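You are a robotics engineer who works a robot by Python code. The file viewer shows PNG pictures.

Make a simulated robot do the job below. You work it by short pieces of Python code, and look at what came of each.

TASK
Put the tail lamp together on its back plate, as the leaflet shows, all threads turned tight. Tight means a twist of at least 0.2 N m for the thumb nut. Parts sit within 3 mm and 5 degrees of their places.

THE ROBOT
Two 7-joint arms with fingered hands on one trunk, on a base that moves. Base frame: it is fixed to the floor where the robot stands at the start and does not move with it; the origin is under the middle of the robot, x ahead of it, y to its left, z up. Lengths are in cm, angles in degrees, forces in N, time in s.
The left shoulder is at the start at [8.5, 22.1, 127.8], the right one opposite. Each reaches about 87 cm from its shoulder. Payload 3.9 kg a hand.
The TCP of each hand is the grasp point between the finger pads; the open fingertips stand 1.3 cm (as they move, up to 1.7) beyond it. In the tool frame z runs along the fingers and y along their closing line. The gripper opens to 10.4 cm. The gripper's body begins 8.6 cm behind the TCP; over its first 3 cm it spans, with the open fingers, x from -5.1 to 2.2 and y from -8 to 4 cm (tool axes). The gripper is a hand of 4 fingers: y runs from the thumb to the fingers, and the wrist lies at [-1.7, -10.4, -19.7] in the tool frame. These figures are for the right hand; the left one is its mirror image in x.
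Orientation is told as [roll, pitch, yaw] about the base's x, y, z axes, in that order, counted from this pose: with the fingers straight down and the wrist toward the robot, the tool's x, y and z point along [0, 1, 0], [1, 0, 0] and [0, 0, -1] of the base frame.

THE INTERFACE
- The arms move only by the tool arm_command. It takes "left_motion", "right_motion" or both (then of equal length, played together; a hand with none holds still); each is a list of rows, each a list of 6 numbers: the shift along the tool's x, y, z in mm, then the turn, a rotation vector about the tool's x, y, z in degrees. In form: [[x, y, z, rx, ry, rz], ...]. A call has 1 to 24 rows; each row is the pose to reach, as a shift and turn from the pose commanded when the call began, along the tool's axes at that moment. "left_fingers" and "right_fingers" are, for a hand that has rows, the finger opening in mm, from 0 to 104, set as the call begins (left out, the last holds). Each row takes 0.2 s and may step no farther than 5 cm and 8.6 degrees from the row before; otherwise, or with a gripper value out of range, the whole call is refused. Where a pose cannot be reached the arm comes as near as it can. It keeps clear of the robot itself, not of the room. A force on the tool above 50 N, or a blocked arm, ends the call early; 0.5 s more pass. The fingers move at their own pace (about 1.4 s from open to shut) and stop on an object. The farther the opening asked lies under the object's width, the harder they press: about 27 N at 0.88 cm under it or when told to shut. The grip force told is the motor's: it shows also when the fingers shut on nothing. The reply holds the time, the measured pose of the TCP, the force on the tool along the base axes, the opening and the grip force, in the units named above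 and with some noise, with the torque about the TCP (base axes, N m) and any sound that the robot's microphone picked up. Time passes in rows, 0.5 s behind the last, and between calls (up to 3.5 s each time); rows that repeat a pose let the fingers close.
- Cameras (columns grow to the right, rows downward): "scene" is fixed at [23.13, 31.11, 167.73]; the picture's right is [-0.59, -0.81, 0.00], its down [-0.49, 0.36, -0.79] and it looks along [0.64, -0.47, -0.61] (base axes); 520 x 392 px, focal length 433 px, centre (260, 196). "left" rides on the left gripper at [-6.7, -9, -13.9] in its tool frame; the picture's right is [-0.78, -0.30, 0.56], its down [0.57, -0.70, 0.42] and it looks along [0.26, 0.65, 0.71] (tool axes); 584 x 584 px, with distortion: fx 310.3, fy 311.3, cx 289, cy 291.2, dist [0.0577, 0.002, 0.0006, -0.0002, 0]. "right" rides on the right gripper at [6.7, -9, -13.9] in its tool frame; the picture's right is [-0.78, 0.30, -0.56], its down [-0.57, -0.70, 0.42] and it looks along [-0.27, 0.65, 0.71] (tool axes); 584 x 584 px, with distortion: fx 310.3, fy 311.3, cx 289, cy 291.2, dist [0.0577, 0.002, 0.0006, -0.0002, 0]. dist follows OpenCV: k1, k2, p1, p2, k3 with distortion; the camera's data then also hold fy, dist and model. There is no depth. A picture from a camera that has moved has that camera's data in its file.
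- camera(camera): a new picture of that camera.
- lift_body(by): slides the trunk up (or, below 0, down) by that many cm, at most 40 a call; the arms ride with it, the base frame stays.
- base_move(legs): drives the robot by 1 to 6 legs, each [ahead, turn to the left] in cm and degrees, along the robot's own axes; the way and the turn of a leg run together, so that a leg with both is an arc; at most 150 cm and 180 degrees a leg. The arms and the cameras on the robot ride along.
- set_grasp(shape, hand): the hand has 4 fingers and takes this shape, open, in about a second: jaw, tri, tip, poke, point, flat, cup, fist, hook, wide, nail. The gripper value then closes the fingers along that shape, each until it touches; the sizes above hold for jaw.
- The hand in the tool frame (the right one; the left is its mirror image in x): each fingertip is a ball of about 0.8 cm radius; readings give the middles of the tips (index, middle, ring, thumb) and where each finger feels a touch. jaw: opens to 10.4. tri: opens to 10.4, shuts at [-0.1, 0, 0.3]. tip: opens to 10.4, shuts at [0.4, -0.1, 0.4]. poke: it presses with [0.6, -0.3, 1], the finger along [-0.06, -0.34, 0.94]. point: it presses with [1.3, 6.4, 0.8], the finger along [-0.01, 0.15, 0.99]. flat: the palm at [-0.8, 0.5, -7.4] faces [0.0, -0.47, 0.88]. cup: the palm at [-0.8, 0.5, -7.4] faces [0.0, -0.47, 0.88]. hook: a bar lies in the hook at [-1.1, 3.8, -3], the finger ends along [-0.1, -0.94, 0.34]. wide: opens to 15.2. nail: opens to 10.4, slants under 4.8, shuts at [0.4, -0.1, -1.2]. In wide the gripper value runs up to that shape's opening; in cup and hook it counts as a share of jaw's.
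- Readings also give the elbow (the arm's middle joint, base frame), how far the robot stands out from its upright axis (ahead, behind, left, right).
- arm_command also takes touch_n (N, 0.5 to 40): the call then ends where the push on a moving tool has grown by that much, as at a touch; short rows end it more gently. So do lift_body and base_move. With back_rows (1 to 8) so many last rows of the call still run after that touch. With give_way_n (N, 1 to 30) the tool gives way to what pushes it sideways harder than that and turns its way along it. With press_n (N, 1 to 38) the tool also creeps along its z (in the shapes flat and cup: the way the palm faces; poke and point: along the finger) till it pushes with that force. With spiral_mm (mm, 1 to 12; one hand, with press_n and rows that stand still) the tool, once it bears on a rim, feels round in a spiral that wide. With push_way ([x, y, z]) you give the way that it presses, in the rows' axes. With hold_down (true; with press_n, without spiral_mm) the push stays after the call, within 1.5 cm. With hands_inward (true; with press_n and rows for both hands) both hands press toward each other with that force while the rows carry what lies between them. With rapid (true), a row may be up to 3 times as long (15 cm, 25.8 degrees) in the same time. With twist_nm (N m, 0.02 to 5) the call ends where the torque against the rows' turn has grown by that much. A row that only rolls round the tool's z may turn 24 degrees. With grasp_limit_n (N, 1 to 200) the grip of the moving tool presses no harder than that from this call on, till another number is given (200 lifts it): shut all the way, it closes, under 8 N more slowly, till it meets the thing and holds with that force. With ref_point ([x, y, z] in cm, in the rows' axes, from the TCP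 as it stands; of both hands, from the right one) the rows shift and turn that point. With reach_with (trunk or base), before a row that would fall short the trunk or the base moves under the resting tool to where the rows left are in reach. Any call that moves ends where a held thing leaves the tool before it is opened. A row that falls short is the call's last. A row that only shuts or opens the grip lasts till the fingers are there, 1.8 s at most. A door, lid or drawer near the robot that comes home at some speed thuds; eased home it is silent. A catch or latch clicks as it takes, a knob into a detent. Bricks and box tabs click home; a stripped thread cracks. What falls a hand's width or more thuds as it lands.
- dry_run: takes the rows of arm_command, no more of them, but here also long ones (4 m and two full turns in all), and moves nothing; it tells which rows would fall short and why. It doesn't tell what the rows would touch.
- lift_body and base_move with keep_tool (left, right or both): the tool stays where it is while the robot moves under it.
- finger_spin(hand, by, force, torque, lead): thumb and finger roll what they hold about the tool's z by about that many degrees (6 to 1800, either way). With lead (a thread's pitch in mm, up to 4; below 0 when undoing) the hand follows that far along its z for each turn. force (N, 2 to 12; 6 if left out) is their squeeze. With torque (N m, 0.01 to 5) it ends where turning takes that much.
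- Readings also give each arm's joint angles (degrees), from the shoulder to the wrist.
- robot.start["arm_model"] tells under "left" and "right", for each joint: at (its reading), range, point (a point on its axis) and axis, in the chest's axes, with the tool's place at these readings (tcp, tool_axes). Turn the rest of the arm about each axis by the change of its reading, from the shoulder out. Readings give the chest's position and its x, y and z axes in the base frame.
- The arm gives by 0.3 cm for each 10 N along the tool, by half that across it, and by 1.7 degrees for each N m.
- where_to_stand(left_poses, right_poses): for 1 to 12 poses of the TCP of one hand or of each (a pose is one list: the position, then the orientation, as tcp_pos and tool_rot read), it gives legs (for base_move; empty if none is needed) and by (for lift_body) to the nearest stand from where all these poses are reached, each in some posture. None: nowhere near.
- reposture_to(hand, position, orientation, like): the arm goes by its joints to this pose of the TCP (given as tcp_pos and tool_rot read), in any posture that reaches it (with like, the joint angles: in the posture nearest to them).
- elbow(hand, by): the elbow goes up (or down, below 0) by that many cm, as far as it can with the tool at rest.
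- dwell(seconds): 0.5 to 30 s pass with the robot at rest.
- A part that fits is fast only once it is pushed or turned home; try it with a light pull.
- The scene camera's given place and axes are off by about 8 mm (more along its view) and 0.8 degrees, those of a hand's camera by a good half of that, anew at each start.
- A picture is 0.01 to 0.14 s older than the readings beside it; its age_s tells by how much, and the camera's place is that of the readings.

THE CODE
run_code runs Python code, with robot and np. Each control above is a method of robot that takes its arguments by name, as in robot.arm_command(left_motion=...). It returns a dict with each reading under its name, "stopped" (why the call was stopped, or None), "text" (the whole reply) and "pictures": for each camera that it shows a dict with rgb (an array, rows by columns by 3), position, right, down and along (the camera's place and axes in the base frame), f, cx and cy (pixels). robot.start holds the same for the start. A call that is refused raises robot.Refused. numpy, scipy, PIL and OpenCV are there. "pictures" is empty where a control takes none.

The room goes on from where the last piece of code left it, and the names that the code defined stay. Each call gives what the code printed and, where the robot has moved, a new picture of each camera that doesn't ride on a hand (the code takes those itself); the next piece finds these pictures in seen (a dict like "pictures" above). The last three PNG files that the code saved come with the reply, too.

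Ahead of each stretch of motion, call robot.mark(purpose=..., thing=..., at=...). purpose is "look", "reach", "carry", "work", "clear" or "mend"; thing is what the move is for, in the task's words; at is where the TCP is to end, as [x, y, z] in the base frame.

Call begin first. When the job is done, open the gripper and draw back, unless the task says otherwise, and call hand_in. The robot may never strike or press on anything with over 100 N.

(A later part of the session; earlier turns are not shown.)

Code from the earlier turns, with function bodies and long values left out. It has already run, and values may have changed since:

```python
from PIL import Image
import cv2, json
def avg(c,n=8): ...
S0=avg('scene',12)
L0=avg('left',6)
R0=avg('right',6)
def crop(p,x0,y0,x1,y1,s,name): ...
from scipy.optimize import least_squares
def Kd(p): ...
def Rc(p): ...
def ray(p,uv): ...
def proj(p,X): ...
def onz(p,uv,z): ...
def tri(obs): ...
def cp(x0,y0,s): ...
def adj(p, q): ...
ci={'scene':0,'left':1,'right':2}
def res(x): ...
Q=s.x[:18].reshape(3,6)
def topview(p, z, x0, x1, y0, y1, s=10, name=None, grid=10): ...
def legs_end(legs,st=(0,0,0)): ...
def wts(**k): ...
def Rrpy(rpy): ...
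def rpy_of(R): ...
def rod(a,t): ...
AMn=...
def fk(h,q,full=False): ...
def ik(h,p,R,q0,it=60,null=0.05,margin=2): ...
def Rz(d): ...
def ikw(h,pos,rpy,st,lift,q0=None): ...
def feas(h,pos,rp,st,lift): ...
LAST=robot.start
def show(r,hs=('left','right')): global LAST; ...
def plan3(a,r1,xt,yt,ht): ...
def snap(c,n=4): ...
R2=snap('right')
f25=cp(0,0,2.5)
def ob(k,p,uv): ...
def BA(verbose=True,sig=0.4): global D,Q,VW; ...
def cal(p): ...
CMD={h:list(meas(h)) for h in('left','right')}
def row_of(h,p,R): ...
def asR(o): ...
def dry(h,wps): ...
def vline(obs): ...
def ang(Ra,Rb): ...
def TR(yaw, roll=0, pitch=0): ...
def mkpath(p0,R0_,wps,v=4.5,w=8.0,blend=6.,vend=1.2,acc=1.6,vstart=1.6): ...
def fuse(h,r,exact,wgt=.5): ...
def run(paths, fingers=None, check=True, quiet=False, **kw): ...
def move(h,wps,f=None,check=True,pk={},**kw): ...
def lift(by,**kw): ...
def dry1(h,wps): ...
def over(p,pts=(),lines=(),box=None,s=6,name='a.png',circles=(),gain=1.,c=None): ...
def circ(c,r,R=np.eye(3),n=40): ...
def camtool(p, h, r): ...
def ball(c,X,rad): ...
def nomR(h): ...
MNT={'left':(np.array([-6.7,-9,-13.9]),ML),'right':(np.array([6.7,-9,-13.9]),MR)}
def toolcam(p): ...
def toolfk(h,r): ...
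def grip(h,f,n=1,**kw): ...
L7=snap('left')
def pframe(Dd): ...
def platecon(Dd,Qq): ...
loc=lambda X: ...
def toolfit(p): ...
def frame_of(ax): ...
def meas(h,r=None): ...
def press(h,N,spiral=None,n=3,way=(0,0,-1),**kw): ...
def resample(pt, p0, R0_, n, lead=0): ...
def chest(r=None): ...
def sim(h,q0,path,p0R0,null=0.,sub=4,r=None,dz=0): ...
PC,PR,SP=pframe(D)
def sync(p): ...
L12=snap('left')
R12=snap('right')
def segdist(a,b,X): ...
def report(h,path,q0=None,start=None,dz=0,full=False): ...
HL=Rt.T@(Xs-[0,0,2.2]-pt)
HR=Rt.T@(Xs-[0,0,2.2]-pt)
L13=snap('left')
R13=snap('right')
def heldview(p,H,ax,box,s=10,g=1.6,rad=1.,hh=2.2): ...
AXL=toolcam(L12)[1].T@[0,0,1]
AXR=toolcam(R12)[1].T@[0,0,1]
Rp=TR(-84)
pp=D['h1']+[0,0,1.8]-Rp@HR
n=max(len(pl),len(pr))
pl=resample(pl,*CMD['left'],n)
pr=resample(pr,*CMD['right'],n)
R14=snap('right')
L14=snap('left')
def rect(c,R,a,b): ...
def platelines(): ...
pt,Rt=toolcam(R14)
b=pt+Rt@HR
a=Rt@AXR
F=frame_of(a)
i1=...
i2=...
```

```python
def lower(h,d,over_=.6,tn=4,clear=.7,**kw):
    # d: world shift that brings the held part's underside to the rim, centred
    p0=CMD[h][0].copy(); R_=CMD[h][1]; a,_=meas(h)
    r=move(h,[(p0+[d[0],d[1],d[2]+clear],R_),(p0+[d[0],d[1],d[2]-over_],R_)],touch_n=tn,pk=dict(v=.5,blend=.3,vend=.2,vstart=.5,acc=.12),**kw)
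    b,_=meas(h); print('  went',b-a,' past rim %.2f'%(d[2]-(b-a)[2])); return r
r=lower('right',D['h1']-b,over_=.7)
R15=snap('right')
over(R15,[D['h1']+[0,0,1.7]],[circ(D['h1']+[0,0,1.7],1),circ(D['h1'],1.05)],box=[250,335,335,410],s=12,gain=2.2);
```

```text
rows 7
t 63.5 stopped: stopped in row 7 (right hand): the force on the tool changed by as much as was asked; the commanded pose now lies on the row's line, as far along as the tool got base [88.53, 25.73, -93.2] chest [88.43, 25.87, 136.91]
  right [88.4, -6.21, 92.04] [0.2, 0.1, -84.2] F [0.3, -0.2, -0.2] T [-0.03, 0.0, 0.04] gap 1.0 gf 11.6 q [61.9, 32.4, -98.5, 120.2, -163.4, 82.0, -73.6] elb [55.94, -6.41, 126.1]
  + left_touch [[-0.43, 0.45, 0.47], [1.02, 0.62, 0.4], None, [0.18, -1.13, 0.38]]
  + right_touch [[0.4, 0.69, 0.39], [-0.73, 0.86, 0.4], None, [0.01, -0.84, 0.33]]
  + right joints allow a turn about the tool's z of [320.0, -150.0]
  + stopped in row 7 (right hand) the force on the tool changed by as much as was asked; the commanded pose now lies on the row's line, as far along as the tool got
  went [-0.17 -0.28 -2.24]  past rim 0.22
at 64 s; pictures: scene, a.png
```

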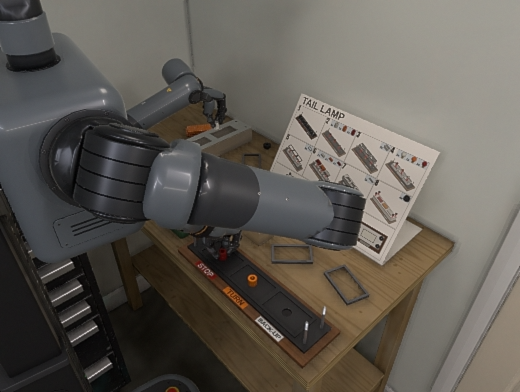

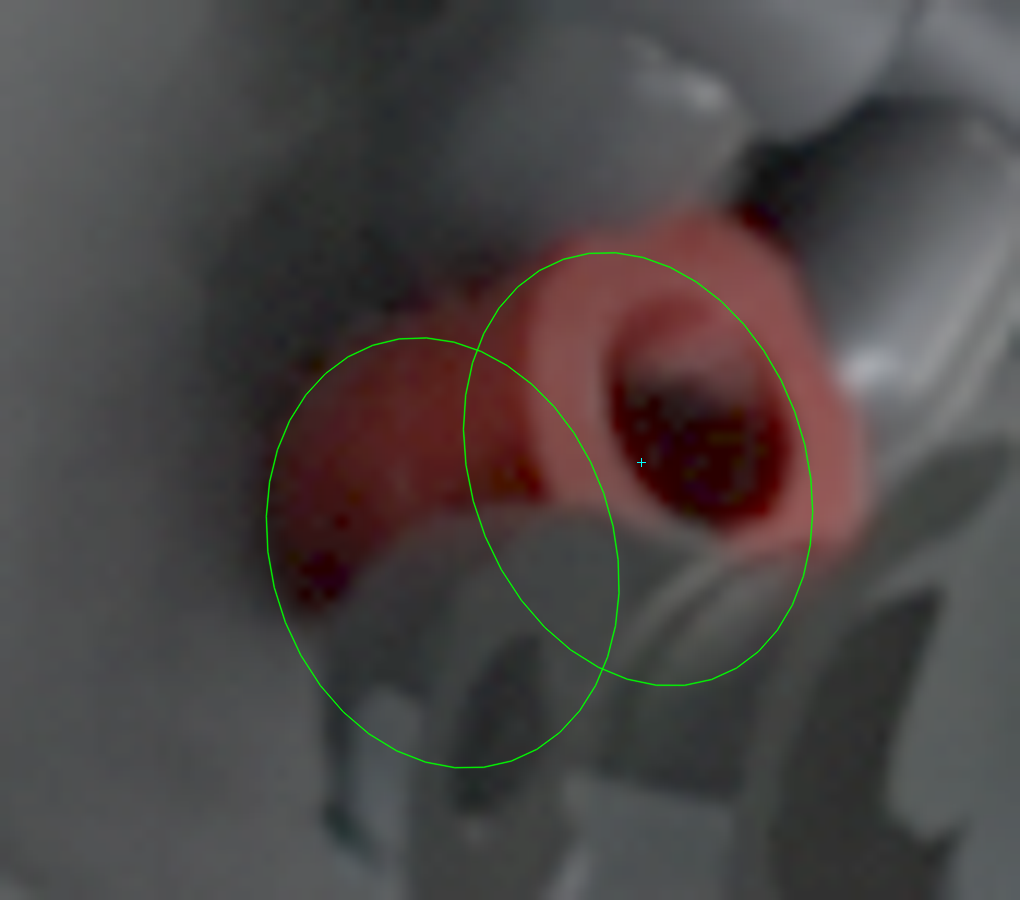

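```python
def slidepress(h,d,N,n=3,hold=3,way=(0,0,-1),**kw):
    a,Ra=meas(h); p0,R_=CMD[h]; rows=[row_of(h,p0+np.array(d)*(i+1)/n,R_) for i in range(n)]; rows+=[rows[-1]]*hold
    r=robot.arm_command(**{h+'_motion':rows},press_n=N,push_way=[float(x) for x in R_.T@np.array(way,float)],**kw); show(r,[h]); b,Rb=meas(h); print('  moved',b-a,'now',b); CMD[h]=[b,R_ if ang(Rb,R_)<1.5 else Rb]; return r
robot.mark(purpose='work',thing='red socket',at=[88.4,-6.1,91.7])
r=slidepress('right',[0,.15,0],5)
R16=snap('right')
over(R16,[D['h1']+[0,0,1.7]],[circ(D['h1']+[0,0,1.7],1),circ(D['h1'],1.05)],box=[250,335,335,410],s=12,gain=2.2);
```

```text
t 64.9 stopped: None base [88.53, 25.73, -93.2] chest [88.46, 25.85, 136.92]
  right [88.58, -6.26, 91.61] [0.2, -0.1, -84.1] F [1.6, -1.4, 5.8] T [-0.04, 0.01, -0.02] gap 1.01 gf 11.5 q [61.6, 32.1, -98.9, 119.6, -164.1, 81.8, -73.3] elb [55.98, -5.95, 125.81]
  + left_mean force [-0.05, -0.04, 0.15]
  + left_touch [[-0.41, 0.46, 0.44], [1.02, 0.65, 0.43], None, [0.16, -1.12, 0.33]]
  + right_mean force [1.06, -1.82, 3.74]
  + right_touch [[0.43, 0.61, 0.43], [-0.77, 0.78, 0.42], None, [0.04, -0.89, 0.31]]
  + right joints allow a turn about the tool's z of [320.0, -20.0]
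  + heard snap
  moved [ 0.02  0.2  -0.44] now [88.54 -6.18 91.49]
at 65 s; pictures: scene, a.png
```

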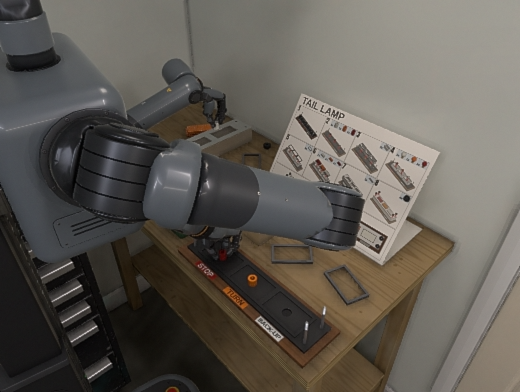

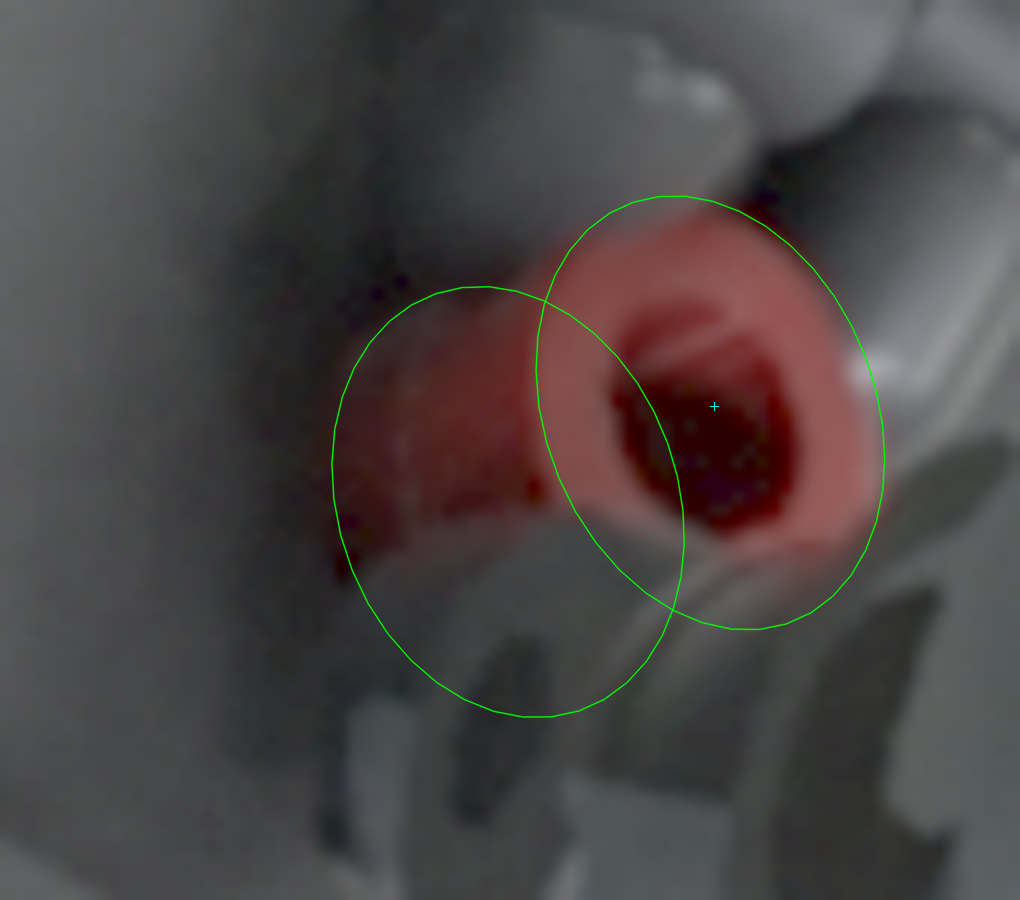

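```python
def swivel(h,p,R,q0,dz=0,step=6,n=30):
    c,C=chest(); c=c+[0,0,dz]; pl_,Rl=C.T@(np.array(p,float)-c),C.T@R
    m=AMn[h]; save=m['rng'].copy(); m['rng']=save+[-60,60]
    q,e=ik(h,pl_,Rl,q0,null=0); out=[]
    for sgn in(-1,1):
        qq=q.copy(); prev=None
        for i in range(n):
            pp,RR,pts,axs=fk(h,qq,True); J=np.vstack([np.cross(axs,pp-pts).T,20*axs.T]); nv=np.linalg.svd(J)[2][-1]
            if prev is None: nv*=sgn*np.sign(nv[0] or 1)
            elif nv@prev<0: nv=-nv
            prev=nv; qq,e=ik(h,pl_,Rl,qq+nv*step*1.5,it=6,null=0); out.append((sgn*(i+1),qq.copy(),fk(h,qq,True)[2][3]@C.T+c))
    m['rng']=save; out.sort(key=lambda x:x[0]); return [(q,el,np.minimum(q-save[:,0],save[:,1]-q)) for _,q,el in out]
for nm,p in [('h1',[88.2,-6.3,94]),('h1up',[88.2,-6.3,102]),('h3',[66.3,-8.7,94]),('h3up',[66.3,-8.7,102])]:
    print(nm)
    for q,el,mg in swivel('left',p,TR(-83.5),[30,30,-80,125,0,-95,90])[::3]:
        if mg.min()>0: print('  ',q.astype(int),el.astype(int),int(mg.min()),'j%d'%(mg.argmin()+1))
```

```text
h1
   [-51 -15 -50 114 -61 -53  39] [ 99  36 117] 7 j2
   [-36  -1 -53 115 -53 -65  50] [106  33 112] 21 j2
   [-23  10 -58 117 -45 -77  61] [113  28 109] 26 j4
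   [ -9  21 -66 119 -35 -86  74] [118  20 109] 24 j4
   [  5  29 -76 122 -25 -93  88] [121  13 110] 21 j6
   [ 26  36 -92 125 -11 -98 106] [123   3 114] 16 j6
   [  42   37 -103  127    0  -98  121] [122  -3 119] 16 j6
   [  59   34 -115  128    9  -96  135] [119  -8 124] 15 j4
   [  75   29 -125  130   19  -90  149] [114 -12 131] 13 j4
   [  91   19 -133  131   28  -82  163] [107 -13 137] 8 j7
h1up
   [-49 -14 -59 124 -62 -66  33] [ 99  36 117] 8 j2
   [-33  -3 -59 126 -54 -79  43] [105  32 111] 17 j4
   [-19   8 -62 128 -44 -91  55] [112  26 109] 15 j4
   [  -4   18  -68  130  -33 -100   68] [117  18 108] 13 j4
   [   9   27  -75  133  -22 -106   82] [120  11 110] 8 j6
   [  29   35  -87  136   -6 -109  102] [122   1 115] 5 j6
   [  45   39  -97  139    5 -108  117] [122  -4 121] 4 j4
   [  62   39 -107  141   16 -104  131] [120  -9 127] 2 j4
   [  80   36 -116  142   26  -96  144] [116 -12 134] 1 j4
   [  97   29 -125  143   34  -86  157] [111 -13 142] 0 j4
   [ 113   20 -131  143   40  -74  169] [104 -11 148] 0 j4
h3
   [  6 -17 -70  75 -36 -89  82] [ 98  14 110] 5 j2
   [ 20 -11 -78  79 -19 -95  92] [100   8 110] 11 j2
   [ 39  -5 -89  84   2 -99 108] [101   0 114] 15 j6
   [ 54  -4 -97  87  19 -97 120] [100  -4 119] 17 j6
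   [  70   -4 -105   90   34  -91  132] [ 98  -7 125] 18 j2
   [  86   -7 -112   92   49  -82  143] [ 95  -8 131] 15 j2
   [ 102  -13 -118   93   62  -70  151] [ 90  -6 137] 9 j2
   [ 119  -21 -123   93   74  -56  157] [ 86  -2 142] 1 j2
h3up
   [  11  -19  -70   85  -33 -100   76] [ 97  12 111] 3 j2
   [  25  -12  -75   89  -16 -106   87] [ 99   6 112] 8 j6
   [  44   -5  -83   94    5 -109  104] [101  -1 116] 5 j6
   [  58   -2  -89   97   22 -107  117] [100  -6 121] 7 j6
   [  74    0  -95  100   38 -100  129] [ 99  -9 127] 14 j6
   [  90   -1 -102  102   52  -90  139] [ 96 -10 135] 21 j2
   [ 107   -4 -108  103   65  -77  147] [ 93  -8 142] 18 j2
   [ 125   -9 -113  103   76  -62  152] [ 89  -3 148] 13 j2
   [ 142  -16 -116  103   88  -47  154] [ 85   2 151] 6 j2
at 65 s; pictures: none, as the robot has not moved
```

```python
RpL=TR(-100,0,5); ppL=D['h3']+[0,0,1.8]-RpL@HL
wl=[([100,-23,101],TR(-88,0,5)),(ppL+[3,-3,7],RpL),(ppL,RpL)]
pl=mkpath(*CMD['left'],wl,v=4.8)
for q,el,mg in swivel('left',*CMD['left'],LAST['left_joint angles'])[::2]:
    if 110<el[2]<135 and el[0]>120 and mg.min()>0: print(el.astype(int),end=' '); report('left',pl,q0=list(q))
def campose(h,p,R):
    t,M=MNT[h]; o=dict(L0 if h=='left' else R0); o.pop('fit',None); o['position']=np.array(p)+R@t; o['right'],o['down'],o['along']=M@R.T; return adj(o,Q[ci[h]])
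for p,R in [([50,-20,104],TR(-50)),([50,-20,104],TR(-30)),([48,-22,104],TR(-50,25,0)),([48,-22,104],TR(-50,-25,0)),([46,-18,104],TR(-40,-20,10))]:
    print(proj(campose('right',p,R),np.array([D['h1'],D['h2'],D['h3'],D['studA'],D['studC'],D['studD']])).astype(int).tolist())
    p0,R_=CMD['right']; pr=mkpath(p0,R_,[(p0+[0,0,5],R_),([78,-14,104],R_),(p,R)]); report('right',pr); print(dry('right',pr).split('\n')[0])
```

```text
[138  11 133] left rows 18 link-axis dist {'chest': 26.8, 'studs': 16.7, 'bench': 19.3, 'leaf': 31.4} min elbow z 112.9 ikerr 0.0 margins [ 73  22  57  15 142  19  78] end q [ 34   0 -89  88  -9 -89  93] elb [104.   2. 113.]
[138  13 130] left rows 18 link-axis dist {'chest': 24.2, 'studs': 16.4, 'bench': 18.4, 'leaf': 31.4} min elbow z 111.9 ikerr 0.0 margins [ 66  21  60  15 142  19  82] end q [ 30  -1 -86  87 -13 -88  89] elb [104.   4. 112.]
[137  14 125] left rows 18 link-axis dist {'chest': 21.6, 'studs': 16.4, 'bench': 17.7, 'leaf': 31.4} min elbow z 111.0 ikerr 0.0 margins [ 61  19  62  16 142  20  86] end q [ 25  -3 -84  86 -17 -87  85] elb [104.   5. 111.]
[134  15 121] left rows 18 link-axis dist {'chest': 18.7, 'studs': 16.8, 'bench': 16.9, 'leaf': 31.4} min elbow z 109.8 ikerr 0.0 margins [ 59  18  66  17 141  22  90] end q [ 20  -4 -80  85 -22 -85  81] elb [104.   8. 110.]
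[131  16 116] left rows 18 link-axis dist {'chest': 15.9, 'studs': 17.7, 'bench': 17.2, 'leaf': 31.4} min elbow z 108.7 ikerr 0.0 margins [ 59  15  69  18 134  24  95] end q [ 14  -7 -77  84 -29 -83  76] elb [103.  11. 110.]
[127  16 113] left rows 18 link-axis dist {'chest': 14.1, 'studs': 18.8, 'bench': 18.9, 'leaf': 31.4} min elbow z 108.0 ikerr 0.0 margins [ 58  12  73  19 127  28 100] end q [  6 -10 -73  82 -36 -79  71] elb [102.  14. 109.]
[[-129, 13], [-69, 132], [-11, 257], [-346, -273], [-46, 329], [81, 299]]
right rows 14 link-axis dist {'chest': 42.5, 'studs': 19.7, 'bench': 19.5, 'leaf': 42.9} min elbow z 124.5 ikerr 24.6 margins [63 46 27  9  2 30  1] end q [  -2   64   -1   91  -87   60 -171] elb [ 40.  20. 125.]
right hand would fall short: row 11, 12, 13, 14 (row 11: joint 3, 7 at its end (1 is at the shoulder); short by 4.2 cm and 5.0 degrees; another posture of the arm reaches the last pose; with reach_with the robot looks for a place from which the rows are in reach)
[[83, 61], [84, 133], [83, 223], [51, -75], [37, 253], [135, 263]]
right rows 14 link-axis dist {'chest': 42.6, 'studs': 19.7, 'bench': 19.6, 'leaf': 41.5} min elbow z 121.6 ikerr 33.9 margins [70 49 25  9  2 30  1] end q [   9   56   -2   78  -88   78 -171] elb [ 42.  15. 122.]
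right hand would fall short: row 10, 11, 12, 13, 14 (row 10: joint 3, 7 at its end (1 is at the shoulder); short by 3.7 cm and 7.0 degrees; another posture of the arm reaches the last pose; with reach_with the robot looks for a place from which the rows are in reach)
[[-3, 206], [23, 263], [55, 335], [-91, 118], [1, 384], [93, 345]]
right rows 14 link-axis dist {'chest': 42.6, 'studs': 19.7, 'bench': 19.6, 'leaf': 40.8} min elbow z 120.2 ikerr 27.1 margins [70 51 37 10  2 26  1] end q [  18   49    0   57  -89   88 -171] elb [ 44.  10. 121.]
right hand would fall short: row 9, 10, 11, 12, 13, 14 (row 9: joint 7 at its end (1 is at the shoulder); short by 1.6 cm and 2.0 degrees; another posture of the arm reaches the last pose; with reach_with the robot looks for a place from which the rows are in reach)
[[-946, -1234], [-481, -410], [-254, 13], [-14609, -25142], [-337, 129], [-19, 169]]
right rows 14 link-axis dist {'chest': 42.6, 'studs': 19.7, 'bench': 19.6, 'leaf': 43.4} min elbow z 126.8 ikerr 8.6 margins [54 46  1  9  2 30  1] end q [ 115   94 -146  108 -120    3 -171] elb [ 40.  11. 149.]
every row is in reach
[[-34, -135], [-14, -14], [4, 116], [-89, -423], [6, 142], [117, 184]]
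right rows 14 link-axis dist {'chest': 42.6, 'studs': 19.8, 'bench': 19.6, 'leaf': 44.8} min elbow z 126.8 ikerr 62.1 margins [10  1  1  6  2 30  1] end q [ 159  146 -146  102  -76   53 -171] elb [ 40.  25. 132.]
right hand would fall short: row 11, 12, 13, 14 (row 11: joint 3 at its end (1 is at the shoulder); short by 3.0 cm and 5.0 degrees; another posture of the arm reaches the last pose; with reach_with the robot looks for a place from which the rows are in reach)
at 65 s; pictures: scene
```

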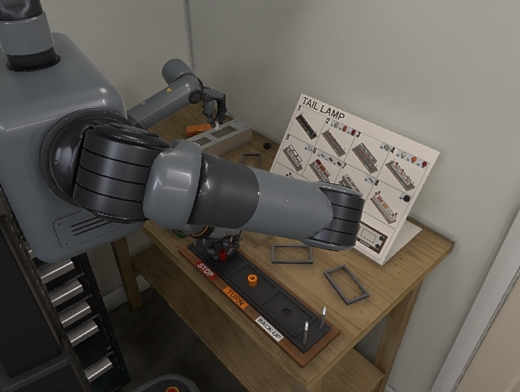

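```python
print(onz(cal(R2),np.array([f25(870,1270),f25(1232,1388),f25(1202,1250)]),0))
cs=cal(S0)['position']
def blocks(h,q):
    c,C=chest(); p,R,P,_=fk(h,q,True); P=P@C.T+c; p=C@p+c; out=[]
    for k in('h1','h2','h3','studD'):
        X=np.linspace(cs,D[k],80); out.append(int(min(segdist(P[1],P[3],X).min(),segdist(P[3],P[5],X).min(),segdist(P[5],p,X).min())))
    return out
p0,R_=CMD['right']
for p,R in [([48,-24,104],TR(-100)),([44,-20,100],TR(-110)),([46,-26,110],TR(-100)),([40,-12,102],TR(-120))]:
    pr=mkpath(p0,R_,[(p0+[0,0,5],R_),([80,-18,102],TR(-90)),([60,-24,104],TR(-100)),(p,R)],v=4.8); q=report('right',pr); print(dry('right',pr).split('\n')[0],blocks('right',q))
```

```text
[[ -52.99  -39.97    0.  ]
 [-162.31  -51.99    0.  ]
 [-158.55  -77.26    0.  ]]
right rows 14 link-axis dist {'chest': 42.6, 'studs': 19.7, 'bench': 19.6, 'leaf': 38.6} min elbow z 126.8 ikerr 0.0 margins [95 49 48 17  2 30 44] end q [  72   97  -98  105 -116   29 -127] elb [ 38.  12. 144.]
every row is in reach [3, 4, 5, 3]
right rows 15 link-axis dist {'chest': 42.6, 'studs': 19.7, 'bench': 19.6, 'leaf': 38.7} min elbow z 126.8 ikerr 0.0 margins [95 47 47 17  2 30 63] end q [  66   99  -99  107 -131   29 -108] elb [ 38.  14. 143.]
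every row is in reach [2, 3, 3, 2]
right rows 15 link-axis dist {'chest': 42.6, 'studs': 19.7, 'bench': 19.6, 'leaf': 38.7} min elbow z 126.7 ikerr 0.0 margins [93 45 49 17  2 30 27] end q [  76  101  -96  102 -100   32 -144] elb [ 38.  14. 145.]
every row is in reach [3, 4, 4, 3]
right rows 16 link-axis dist {'chest': 42.6, 'studs': 19.8, 'bench': 19.6, 'leaf': 38.8} min elbow z 126.8 ikerr 0.0 margins [95 32 45 17  2 30 69] end q [  64  114 -101  118 -135   31 -100] elb [ 38.  21. 147.]
every row is in reach [0, 0, 1, 0]
at 65 s; pictures: scene
```

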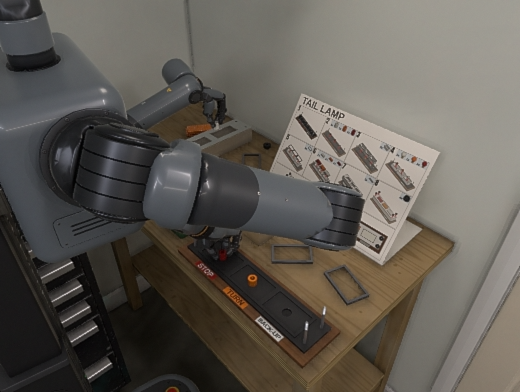

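```python
p0,R_=CMD['right']; RP=TR(-90)
pa=D['h2']+[0,0,1.7+1.2+1.2]-RP@[-.13,.2,0]
pr=[(p0,R_)]*2+mkpath(p0,R_,[(p0+[0,0,3.8],R_),(pa+[0,0,1.3],RP),(pa,RP)],v=3,blend=2)
print(dry('right',pr+[(pa-[0,0,1.6],RP)]).split('\n')[0]); report('right',pr+[(pa-[0,0,1.6],RP)])
robot.mark(purpose='reach',thing='orange socket',at=list(map(float,pa-[0,0,1.2])))
r=run({'right':pr},{'right':30})
R17=snap('right')
over(R17,[D['h1']+[0,0,1.7],D['h2']+[0,0,1.7]],platelines()+[circ(D['h1']+[0,0,1.7],1),circ(D['h2']+[0,0,1.7],1)],box=[60,230,340,440],s=5.5,gain=1.8);
```

```text
every row is in reach
right rows 10 link-axis dist {'chest': 42.0, 'studs': 18.5, 'bench': 18.1, 'leaf': 44.1} min elbow z 126.3 ikerr 1.6 margins [101  54  38   9   1  30  99] end q [  68   50 -108  130 -163   74  -65] elb [ 49.  -4. 133.]
t 69.1 stopped: None base [88.53, 25.73, -93.2] chest [88.49, 25.7, 136.71]
  right [77.24, -7.24, 94.04] [0.2, 0.1, -89.8] F [-0.6, 0.3, 0.4] T [-0.02, -0.01, 0.01] gap 3.07 gf 0.0 q [70.1, 52.9, -107.1, 132.9, -163.6, 75.2, -66.4] elb [48.0, -4.08, 133.49]
  + left_touch [[-0.43, 0.34, 0.37], [0.97, 0.64, 0.42], None, [0.23, -1.1, 0.34]]
  + right joints allow a turn about the tool's z of [330.0, -10.0]
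  err [ 0.02 -0.01 -0.2 ] [ 0.08 -0.21  0.07]
at 69 s; pictures: scene, a.png
```

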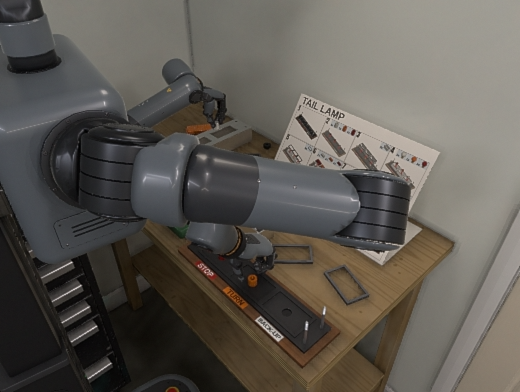

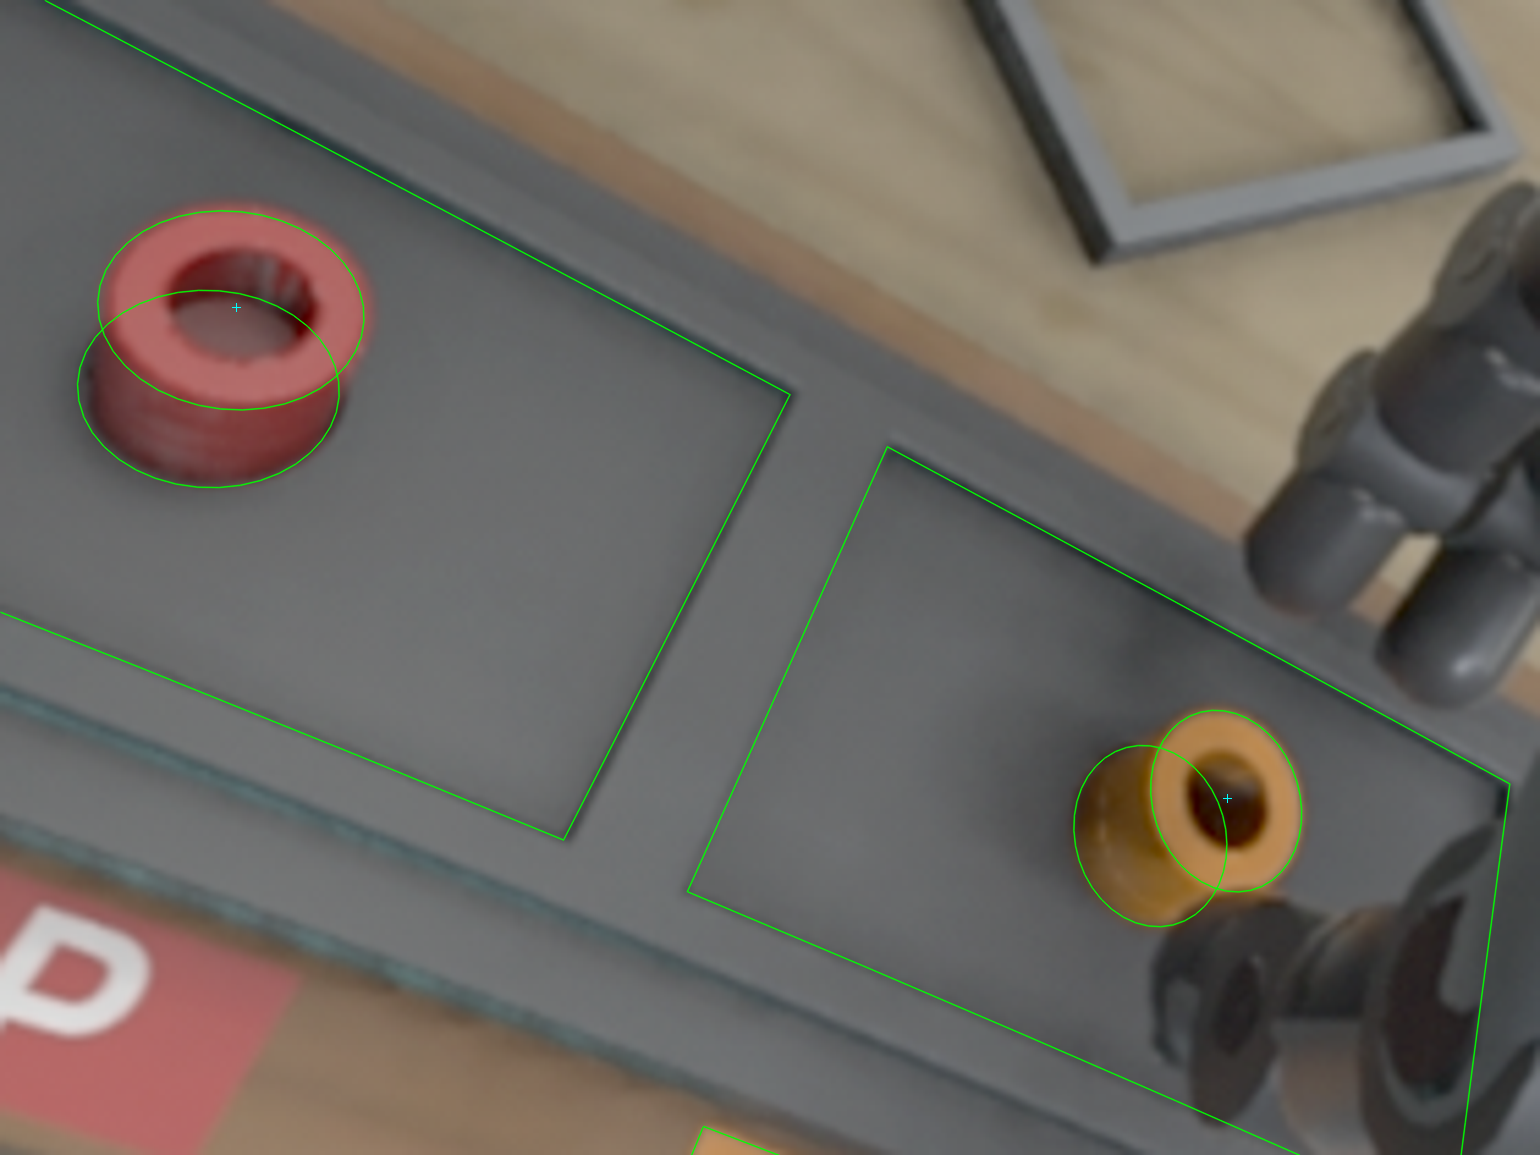

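```python
g=D['h2']+[0,0,1.7-.45]-RP@[-.2,-.05,.38]
r=move('right',[(g,RP)],pk=dict(v=1,vend=.4,vstart=.6,acc=.4))
r=grip('right',0,grasp_limit_n=12)
robot.mark(purpose='work',thing='orange socket',at=list(map(float,g)))
r=press('right',10,n=5)
```

```text
rows 4
t 70.3 stopped: None base [88.53, 25.73, -93.2] chest [88.45, 25.73, 136.68]
  right [77.37, -7.48, 91.59] [0.2, 0.0, -89.9] F [1.1, -0.1, -0.7] T [-0.01, 0.03, 0.0] gap 3.07 gf 0.0 q [76.1, 45.6, -115.5, 128.3, -163.7, 73.2, -57.5] elb [51.38, -6.77, 134.32]
  + left_touch [[-0.39, 0.43, 0.33], [1.01, 0.58, 0.45], None, [0.27, -1.09, 0.32]]
  + right joints allow a turn about the tool's z of [330.0, -10.0]
  err [ 0.05  0.05 -0.02] [ 0.14 -0.22  0.16]
t 71.6 stopped: None base [88.53, 25.73, -93.2] chest [88.4, 25.84, 136.7]
  right [77.32, -7.49, 91.6] [0.2, 0.0, -89.9] F [0.2, -0.9, 0.3] T [-0.05, -0.01, -0.02] gap 1.16 gf 8.2 q [76.1, 45.6, -115.5, 128.3, -163.7, 73.2, -57.6] elb [51.38, -6.77, 134.32]
  + left_mean force [-0.05, 0.09, -0.12]
  + left_touch [[-0.33, 0.41, 0.39], [1.0, 0.61, 0.35], None, [0.26, -1.11, 0.33]]
  + right_mean force [0.18, -0.18, 0.3]
  + right_touch [[0.36, 0.68, 0.35], [-0.61, 0.79, 0.46], None, [-0.1, -1.04, 0.23]]
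  + right joints allow a turn about the tool's z of [330.0, -10.0]
  tips [[0.77, 1.12, 0.43], [-1.14, 1.15, 0.41], [-3.03, -0.74, -5.46], [0.13, -1.73, 0.28]]
t 72.7 stopped: None base [88.53, 25.73, -93.2] chest [88.56, 26.05, 136.84]
  right [77.51, -7.52, 91.51] [0.3, -0.1, -89.8] F [0.3, 0.4, 10.8] T [-0.01, 0.0, 0.02] gap 0.9 gf 12.6 q [75.9, 45.3, -115.5, 127.9, -164.0, 73.0, -57.5] elb [51.71, -6.9, 133.83]
  + left_mean force [-0.16, -0.12, 0.15]
  + left_touch [[-0.29, 0.36, 0.37], [0.95, 0.59, 0.37], None, [0.19, -1.13, 0.29]]
  + right_mean force [0.82, 0.31, 7.96]
  + right_touch [[0.4, 0.73, 0.5], [-0.68, 0.79, 0.35], None, [-0.03, -0.94, 0.29]]
  + right joints allow a turn about the tool's z of [330.0, -10.0]
  + heard snap
  moved [ 0.11  0.09 -0.3 ] now [77.57 -7.41 91.42]
at 73 s; pictures: scene
```

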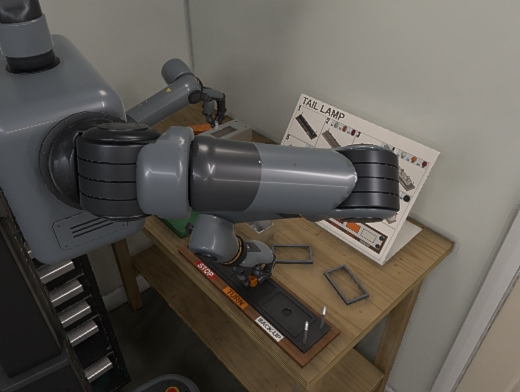

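```python
robot.mark(purpose='carry',thing='white socket',at=list(map(float,ppL-[0,0,2.3])))
r=robot.elbow(hand='left',by=18); show(r)
CMD['left'][0]=meas('left')[0]
p0,R_=CMD['right']
pr=[(p0,R_)]*2+mkpath(p0,R_,[(p0+[0,0,5],R_),([68,-20,103],TR(-94)),([42,-24,106],TR(-104))],v=4.8)
pl=mkpath(*CMD['left'],wl,v=4.6); pl=[tuple(CMD['left'])]*2+pl
report('left',pl);report('right',pr)
print(robot.dry_run(left_motion=[row_of('left',*x) for x in pl],right_motion=[row_of('right',*x) for x in pr+[pr[-1]]*(len(pl)-len(pr))])['text'])
```

```text
t 74.5 stopped: None base [88.53, 25.73, -93.2] chest [88.42, 25.88, 137.1]
  left [127.97, -29.84, 101.96] [-0.1, -5.1, -71.8] F [-0.3, -0.2, 0.0] T [0.0, -0.01, 0.02] gap 0.84 gf 11.9 q [-2.4, 75.5, -25.2, 113.4, 22.4, -50.9, 72.6] elb [137.7, 13.97, 128.55]
  right [77.51, -7.5, 91.49] [0.3, -0.1, -89.8] F [1.0, -0.2, 10.4] T [-0.04, -0.02, -0.02] gap 0.95 gf 11.8 q [77.1, 43.8, -117.1, 127.2, -163.9, 72.7, -55.6] elb [52.67, -7.45, 134.6]
  + left_touch [[-0.3, 0.38, 0.39], [0.95, 0.66, 0.4], None, [0.22, -1.06, 0.28]]
  + right_touch [[0.48, 0.71, 0.47], [-0.67, 0.84, 0.41], None, [-0.1, -0.91, 0.26]]
left rows 20 link-axis dist {'chest': 23.1, 'studs': 16.5, 'bench': 18.3, 'leaf': 31.4} min elbow z 111.6 ikerr 0.0 margins [ 63  20  61  16 141  20  83] end q [ 27  -2 -85  86 -15 -87  88] elb [104.   4. 112.]
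right rows 15 link-axis dist {'chest': 51.0, 'studs': 24.1, 'bench': 18.3, 'leaf': 40.6} min elbow z 134.7 ikerr 0.2 margins [55 51  1 10  1 41 35] end q [ 111   95 -146   98 -101   18 -136] elb [ 40.  12. 149.]
every row is in reach
left fingertips at the last pose, as now bent (base frame): [[65.1, -9.8, 93.9], [66.8, -10.4, 93.9], [69.1, -8.6, 100.5], [66.2, -7.4, 93.8]]
right fingertips at the last pose, as now bent (base frame): [[42.3, -25.3, 105.4], [40.4, -24.9, 105.6], [39.0, -22.8, 112.3], [42.0, -22.5, 105.6]]
at 75 s; pictures: scene
```

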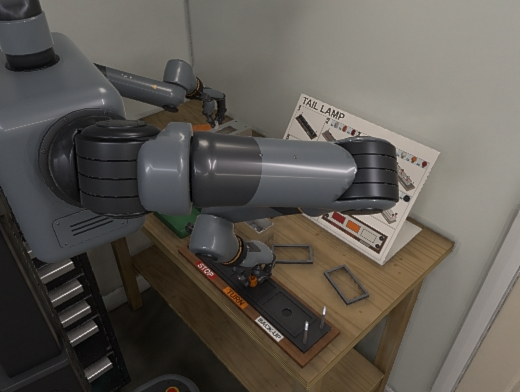

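```python
pr=[(p+[0,0,.3],R) for p,R in pr]
r=run({'left':pl,'right':pr},{'right':32})
L18=snap('left')
pt,Rt=toolcam(L18); b=pt+Rt@HL; a=Rt@AXL; F=frame_of(a); print(b-D['h3'],a)
over(L18,[],platelines(),box=[100,150,584,584],s=3,gain=1.8)
over(L18,[b+2.2*a],[circ(b,1,F),circ(b+2.2*a,1,F),circ(D['h3'],1.05)],box=[250,330,350,410],s=12,gain=1.8,name='b.png');
```

```text
t 79.0 stopped: None base [88.53, 25.73, -93.2] chest [88.37, 25.76, 137.02]
  left [65.82, -8.98, 94.19] [-0.5, -5.2, -100.0] F [0.6, -0.5, 0.5] T [-0.04, 0.01, -0.01] gap 0.88 gf 12.2 q [31.3, -1.7, -87.4, 87.4, -12.4, -87.9, 91.2] elb [104.56, 3.07, 112.12]
  right [41.7, -24.03, 106.24] [-0.1, -0.1, -104.0] F [0.1, 0.2, -0.1] T [0.01, -0.01, 0.01] gap 3.28 gf 0.0 q [93.3, 100.3, -123.6, 99.0, -102.4, 23.0, -140.6] elb [38.61, 13.45, 146.13]
  + left_touch [[-0.29, 0.51, 0.26], [0.99, 0.58, 0.36], None, [0.18, -1.12, 0.33]]
  + left joints allow a turn about the tool's z of [100.0, -10.0]
  + right joints allow a turn about the tool's z of [330.0, 0.0]
  err [-0.24 -0.07 -0.07] [-0.11  0.53  0.04]
  err [-0.31 -0.18 -0.3 ] [-0.13  0.06  0.11]
[-0.26 -0.07  1.73] [0.01 0.   1.  ]
at 79 s; pictures: scene, a.png, b.png
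```

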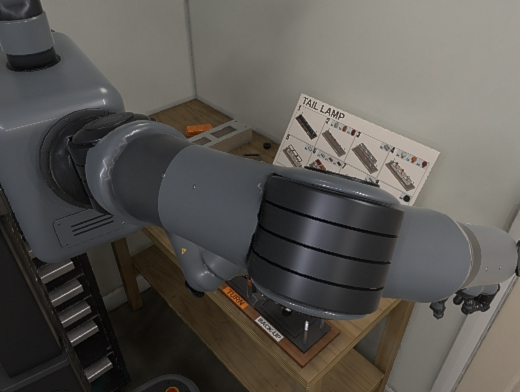

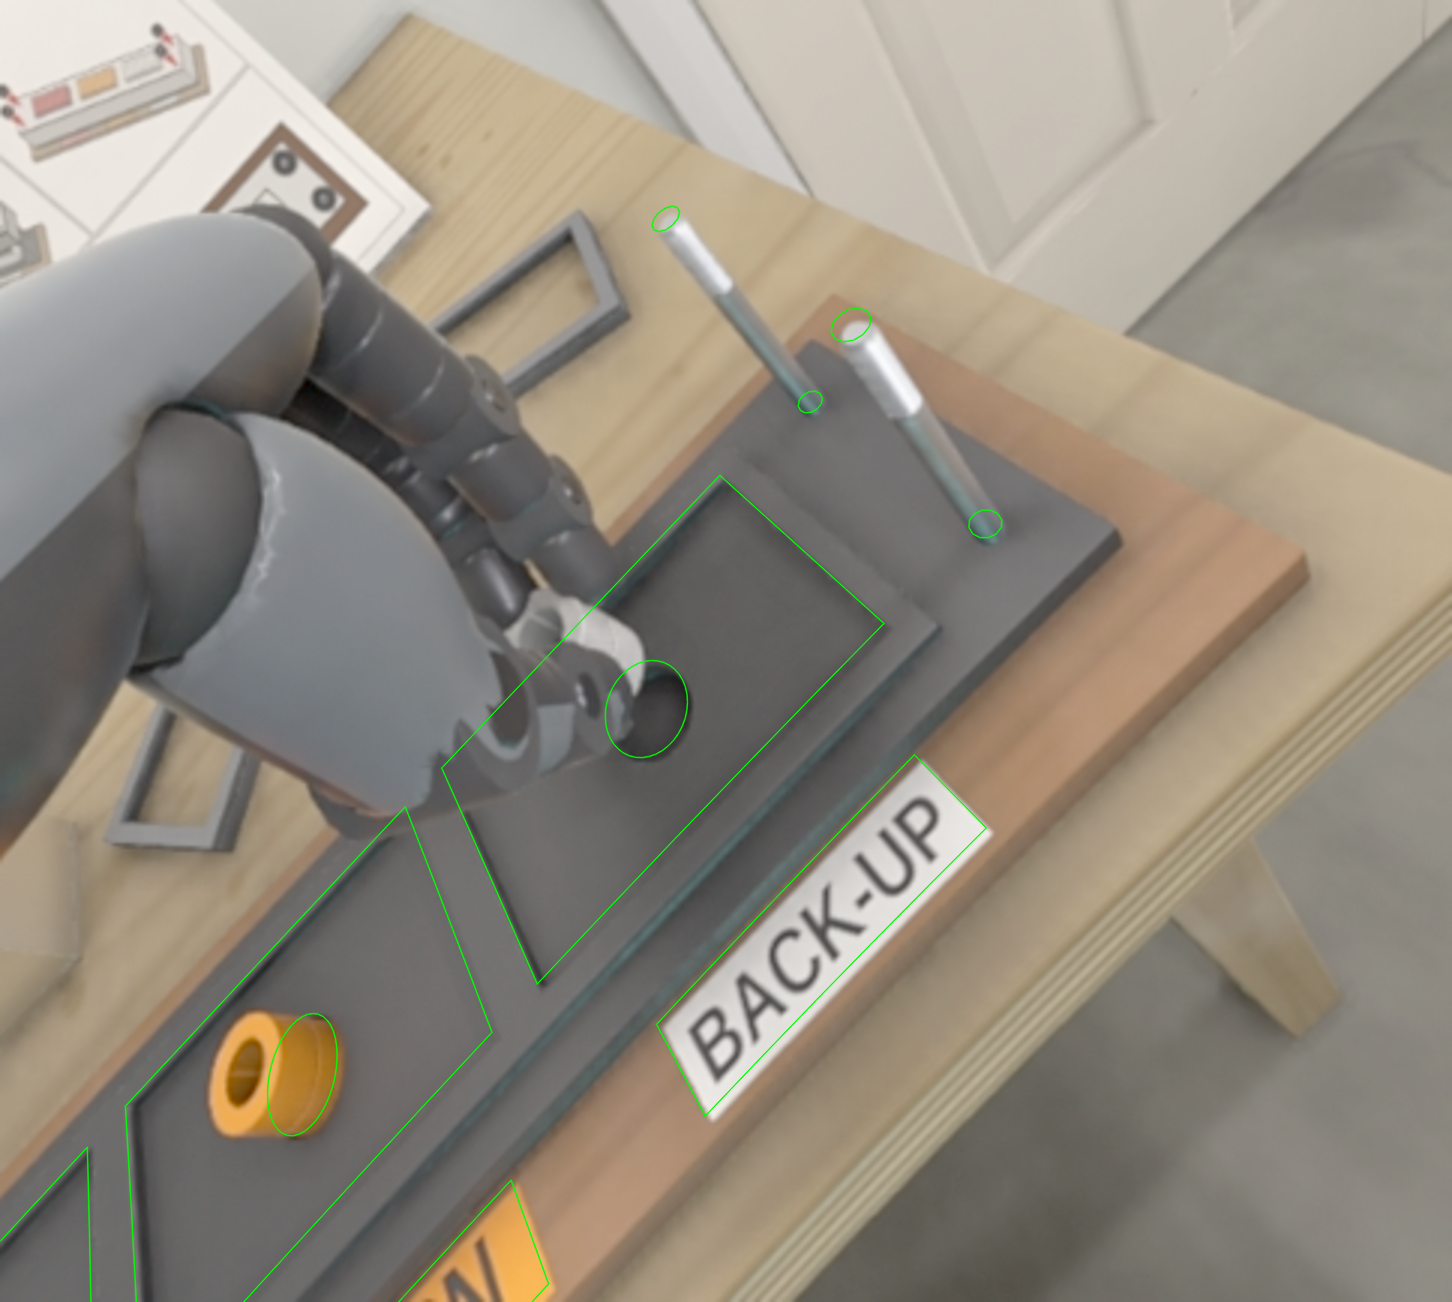

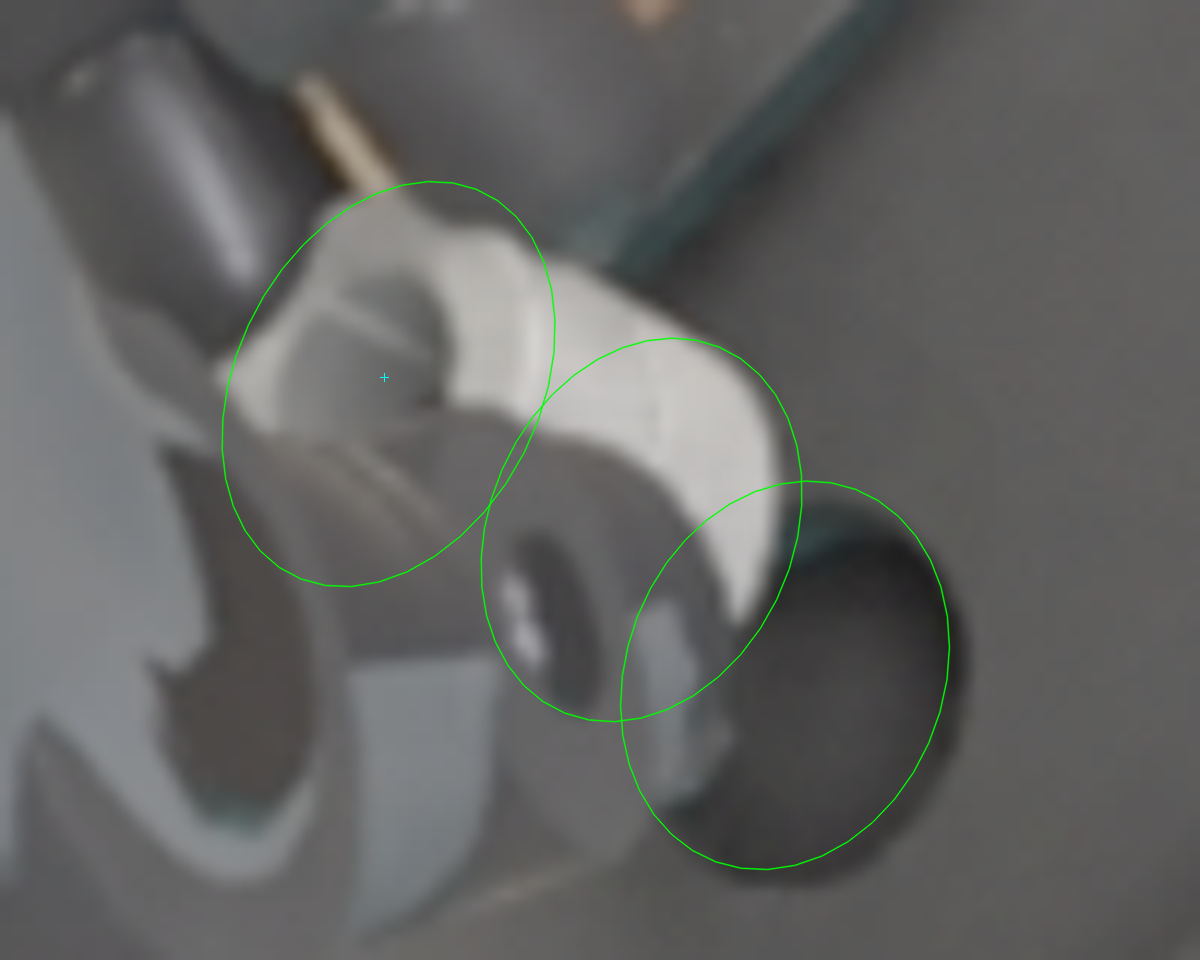

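```python
from scipy.ndimage import map_coordinates, gaussian_filter
PC,PR,SP=pframe(D)
LL=np.array([[loc(D[f'l{i}{c}'])-[SP*(2-i),0,0] for c in('FL','FR','NR','NL')] for i in(2,3)]); print(LL.round(2), loc(D['l1FR'])-[SP,0,0],loc(D['l1NR'])-[SP,0,0])
def P2W(x): return PC+np.array(x,float)@PR.T
def handmask(p,tips):
    h=p['cam']; c=adj(p,Q[ci[h]]); pt,Rt=toolcam(p); U=proj(c,np.array([pt+Rt@np.array(t) for t in tips]))
    fl=(lambda u:u) if h=='left' else (lambda u:np.c_[597-np.array(u)[:,0],np.array(u)[:,1]+10])
    m=np.zeros((584,584),np.uint8); t=np.linspace(0,6.28,16); cs=np.c_[np.cos(t),np.sin(t)]
    def hull(*a): cv2.fillConvexPoly(m,cv2.convexHull(np.int32(np.vstack(a))),1)
    hull(fl(np.array([[0,288],[88,245],[180,213],[205,220],[215,245],[150,380],[20,520],[0,560]])))
    for i in range(3):
        if tips[i][2]>-2: hull(fl(np.array([[205,222],[190,290],[160,280]])),U[i]+17*cs,(U[i]+fl(np.array([[205,235]]))[0])/2+fl(np.array([[12,-12]]))[0]-fl(np.array([[0,0]]))[0]+16*cs)
    hull(fl(np.array([[150,285],[190,285],[235,320],[140,378],[200,435]])),U[3]+24*cs,(U[3]+fl(np.array([[200,350]]))[0])/2+[0,8]+42*cs)
    return m>0
def snap(c,n=4):
    p=avg(c,n); p['cam']=c
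    if c!='scene': p['tips']=LAST[c+'_fingertips']; p['mask']=handmask(p,p['tips'])
    return p
def edgepts(p,c,segs,step=3.,rng=4.,thr=2.5,mask=True):
    # for model segments -> list of (segment index, t, measured pixel, normal, strength)
    if 'sm' not in p: p['sm']=[gaussian_filter(255*(p['rgb'][...,k]/255.)**.7,.6) for k in range(3)]
    out=[]; H,W=p['rgb'].shape[:2]; ts=np.arange(-rng,rng+.01,.25); Rr=Rc(c)
    for si,s in enumerate(segs):
        A,B=np.array(s[0]),np.array(s[1]); pol=s[2] if len(s)>2 else 0
        zc=(np.array([A,B])-c['position'])@Rr.T
        if zc[:,2].min()<2 or (np.abs(zc[:,:2]).max(1)/zc[:,2]).min()>1.5: continue
        uv=proj(c,np.array([A,B])); n=int(min(np.linalg.norm(uv[1]-uv[0]),500)/step)
        if n<1: n=1
        t=(np.arange(n)+.5)/n
        if n>4: t=t[1:-1]
        U=proj(c,A+t[:,None]*(B-A)); U2=proj(c,A+(t[:,None]+1e-3)*(B-A)); T=U2-U; T/=np.linalg.norm(T,axis=1)[:,None]; N=np.c_[-T[:,1],T[:,0]]
        for u,nn,tt,tv in zip(U,N,t,T):
            if not(rng+1<u[0]<W-rng-2 and rng+1<u[1]<H-rng-2): continue
            if mask and 'mask' in p and p['mask'][int(u[1]),int(u[0])]: continue
            pr=np.mean([[map_coordinates(ch,[u[1]+ts*nn[1]+o*tv[1],u[0]+ts*nn[0]+o*tv[0]],order=1) for ch in p['sm']] for o in(-1,0,1)],0)
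            g=(pr[:,4:]-pr[:,:-4]); gm=np.sqrt((g**2).mean(0))
            if pol: gm=np.maximum(pol*g.mean(0),0)
            w=gm*np.exp(-.5*(ts[2:-2]/(rng*.9))**2); i=w.argmax()
            while 0<i<len(gm)-1 and gm[i+1]>gm[i]: i+=1
            while 0<i<len(gm)-1 and gm[i-1]>gm[i]: i-=1
            if i in(0,len(gm)-1) or gm[i]<thr: continue
            a=max(i-3,0);b_=min(i+4,len(gm)); ww=np.maximum(gm[a:b_]-.6*gm[i],0); d=(ww*ts[2:-2][a:b_]).sum()/ww.sum()
            out.append((si,tt,u+d*nn,nn,gm[i]))
    return out
def fitmodel(views,model,x0,sig,rngs=(5,3,2),verbose=True,thr=2.5):
    # views: pictures; model(x,p)->(camera,segs)
    x=np.array(x0,float); x0=x.copy(); sig=np.array(sig,float)
    for rg in rngs:
        E=[]
        for p in views:
            c,segs=model(x,p); e=edgepts(p,c,segs,rng=rg,thr=thr)
            if e: E.append((p,np.array([k[0] for k in e]),np.array([k[1] for k in e]),np.array([k[2] for k in e]),np.array([k[3] for k in e])))
        def raw(x):
            r=[]
            for p,si,t,U,N in E:
                c,segs=model(x,p); A=np.array([s[0] for s in segs])[si];B=np.array([s[1] for s in segs])[si]
                r.append(((proj(c,A+t[:,None]*(B-A))-U)*N).sum(1))
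            return np.concatenate(r)
        def res(x):
            e=raw(x); k=max(.45,rg*.25); return np.r_[np.sign(e)*k*np.sqrt(np.log1p((e/k)**2))/.8,(x-x0)/sig]
        s=least_squares(res,x,x_scale=sig,max_nfev=25); x=s.x
    e=raw(x); sd=np.sqrt(np.diag(np.linalg.inv(s.jac.T@s.jac)))
    if verbose: print('  fit n=%d inl=%d med=%.2f'%(len(e),(np.abs(e)<.8).sum(),np.median(np.abs(e))),'x',x.round(3).tolist(),'sd',sd.round(2).tolist())
    return x,sd
def poly(Ps,pol=0): return [(Ps[i],Ps[(i+1)%len(Ps)],pol) for i in range(len(Ps))]
def silh(c,A,B,rad):
    ax=(B-A)/np.linalg.norm(B-A); v=A-c['position']; v-=ax*(v@ax); dd=np.linalg.norm(v); v/=dd; n=np.cross(ax,v); o=-v*rad*rad/dd; k=rad*np.sqrt(1-(rad/dd)**2)
    return [(A+o+k*n,B+o+k*n),(A+o-k*n,B+o-k*n)]
L18['tips']=LAST['left_fingertips']; L18['mask']=handmask(L18,L18['tips'])
for p,t in((L7,L18['tips']),(R14,[[.77,1.12,.43],[-1.14,1.15,.41],[-3,-.7,-5.5],[.13,-1.73,.28]]),(R17,[[.9,2.3,.45],[-1.05,2.4,.4],[-3,-.7,-5.4],[0,-2.4,.3]])): p['tips']=t; p['mask']=handmask(p,t)
Image.fromarray(np.hstack([(p['rgb']*(1-.4*p['mask'][...,None]*np.array([0,1,1]))).astype(np.uint8) for p in(L18,R17)])).save('a.png')
```

```text
[[[ 3.53  4.36 -0.74]
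  [-3.48  4.39 -0.75]
  [-3.5   5.96 -0.77]
  [ 3.53  5.97 -0.75]]

 [[ 3.52  4.39 -0.73]
  [-3.45  4.35 -0.74]
  [-3.45  5.99 -0.74]
  [ 3.52  5.98 -0.75]]] [-3.48  4.42 -0.74] [-3.47  5.97 -0.75]
at 79 s; pictures: a.png
```

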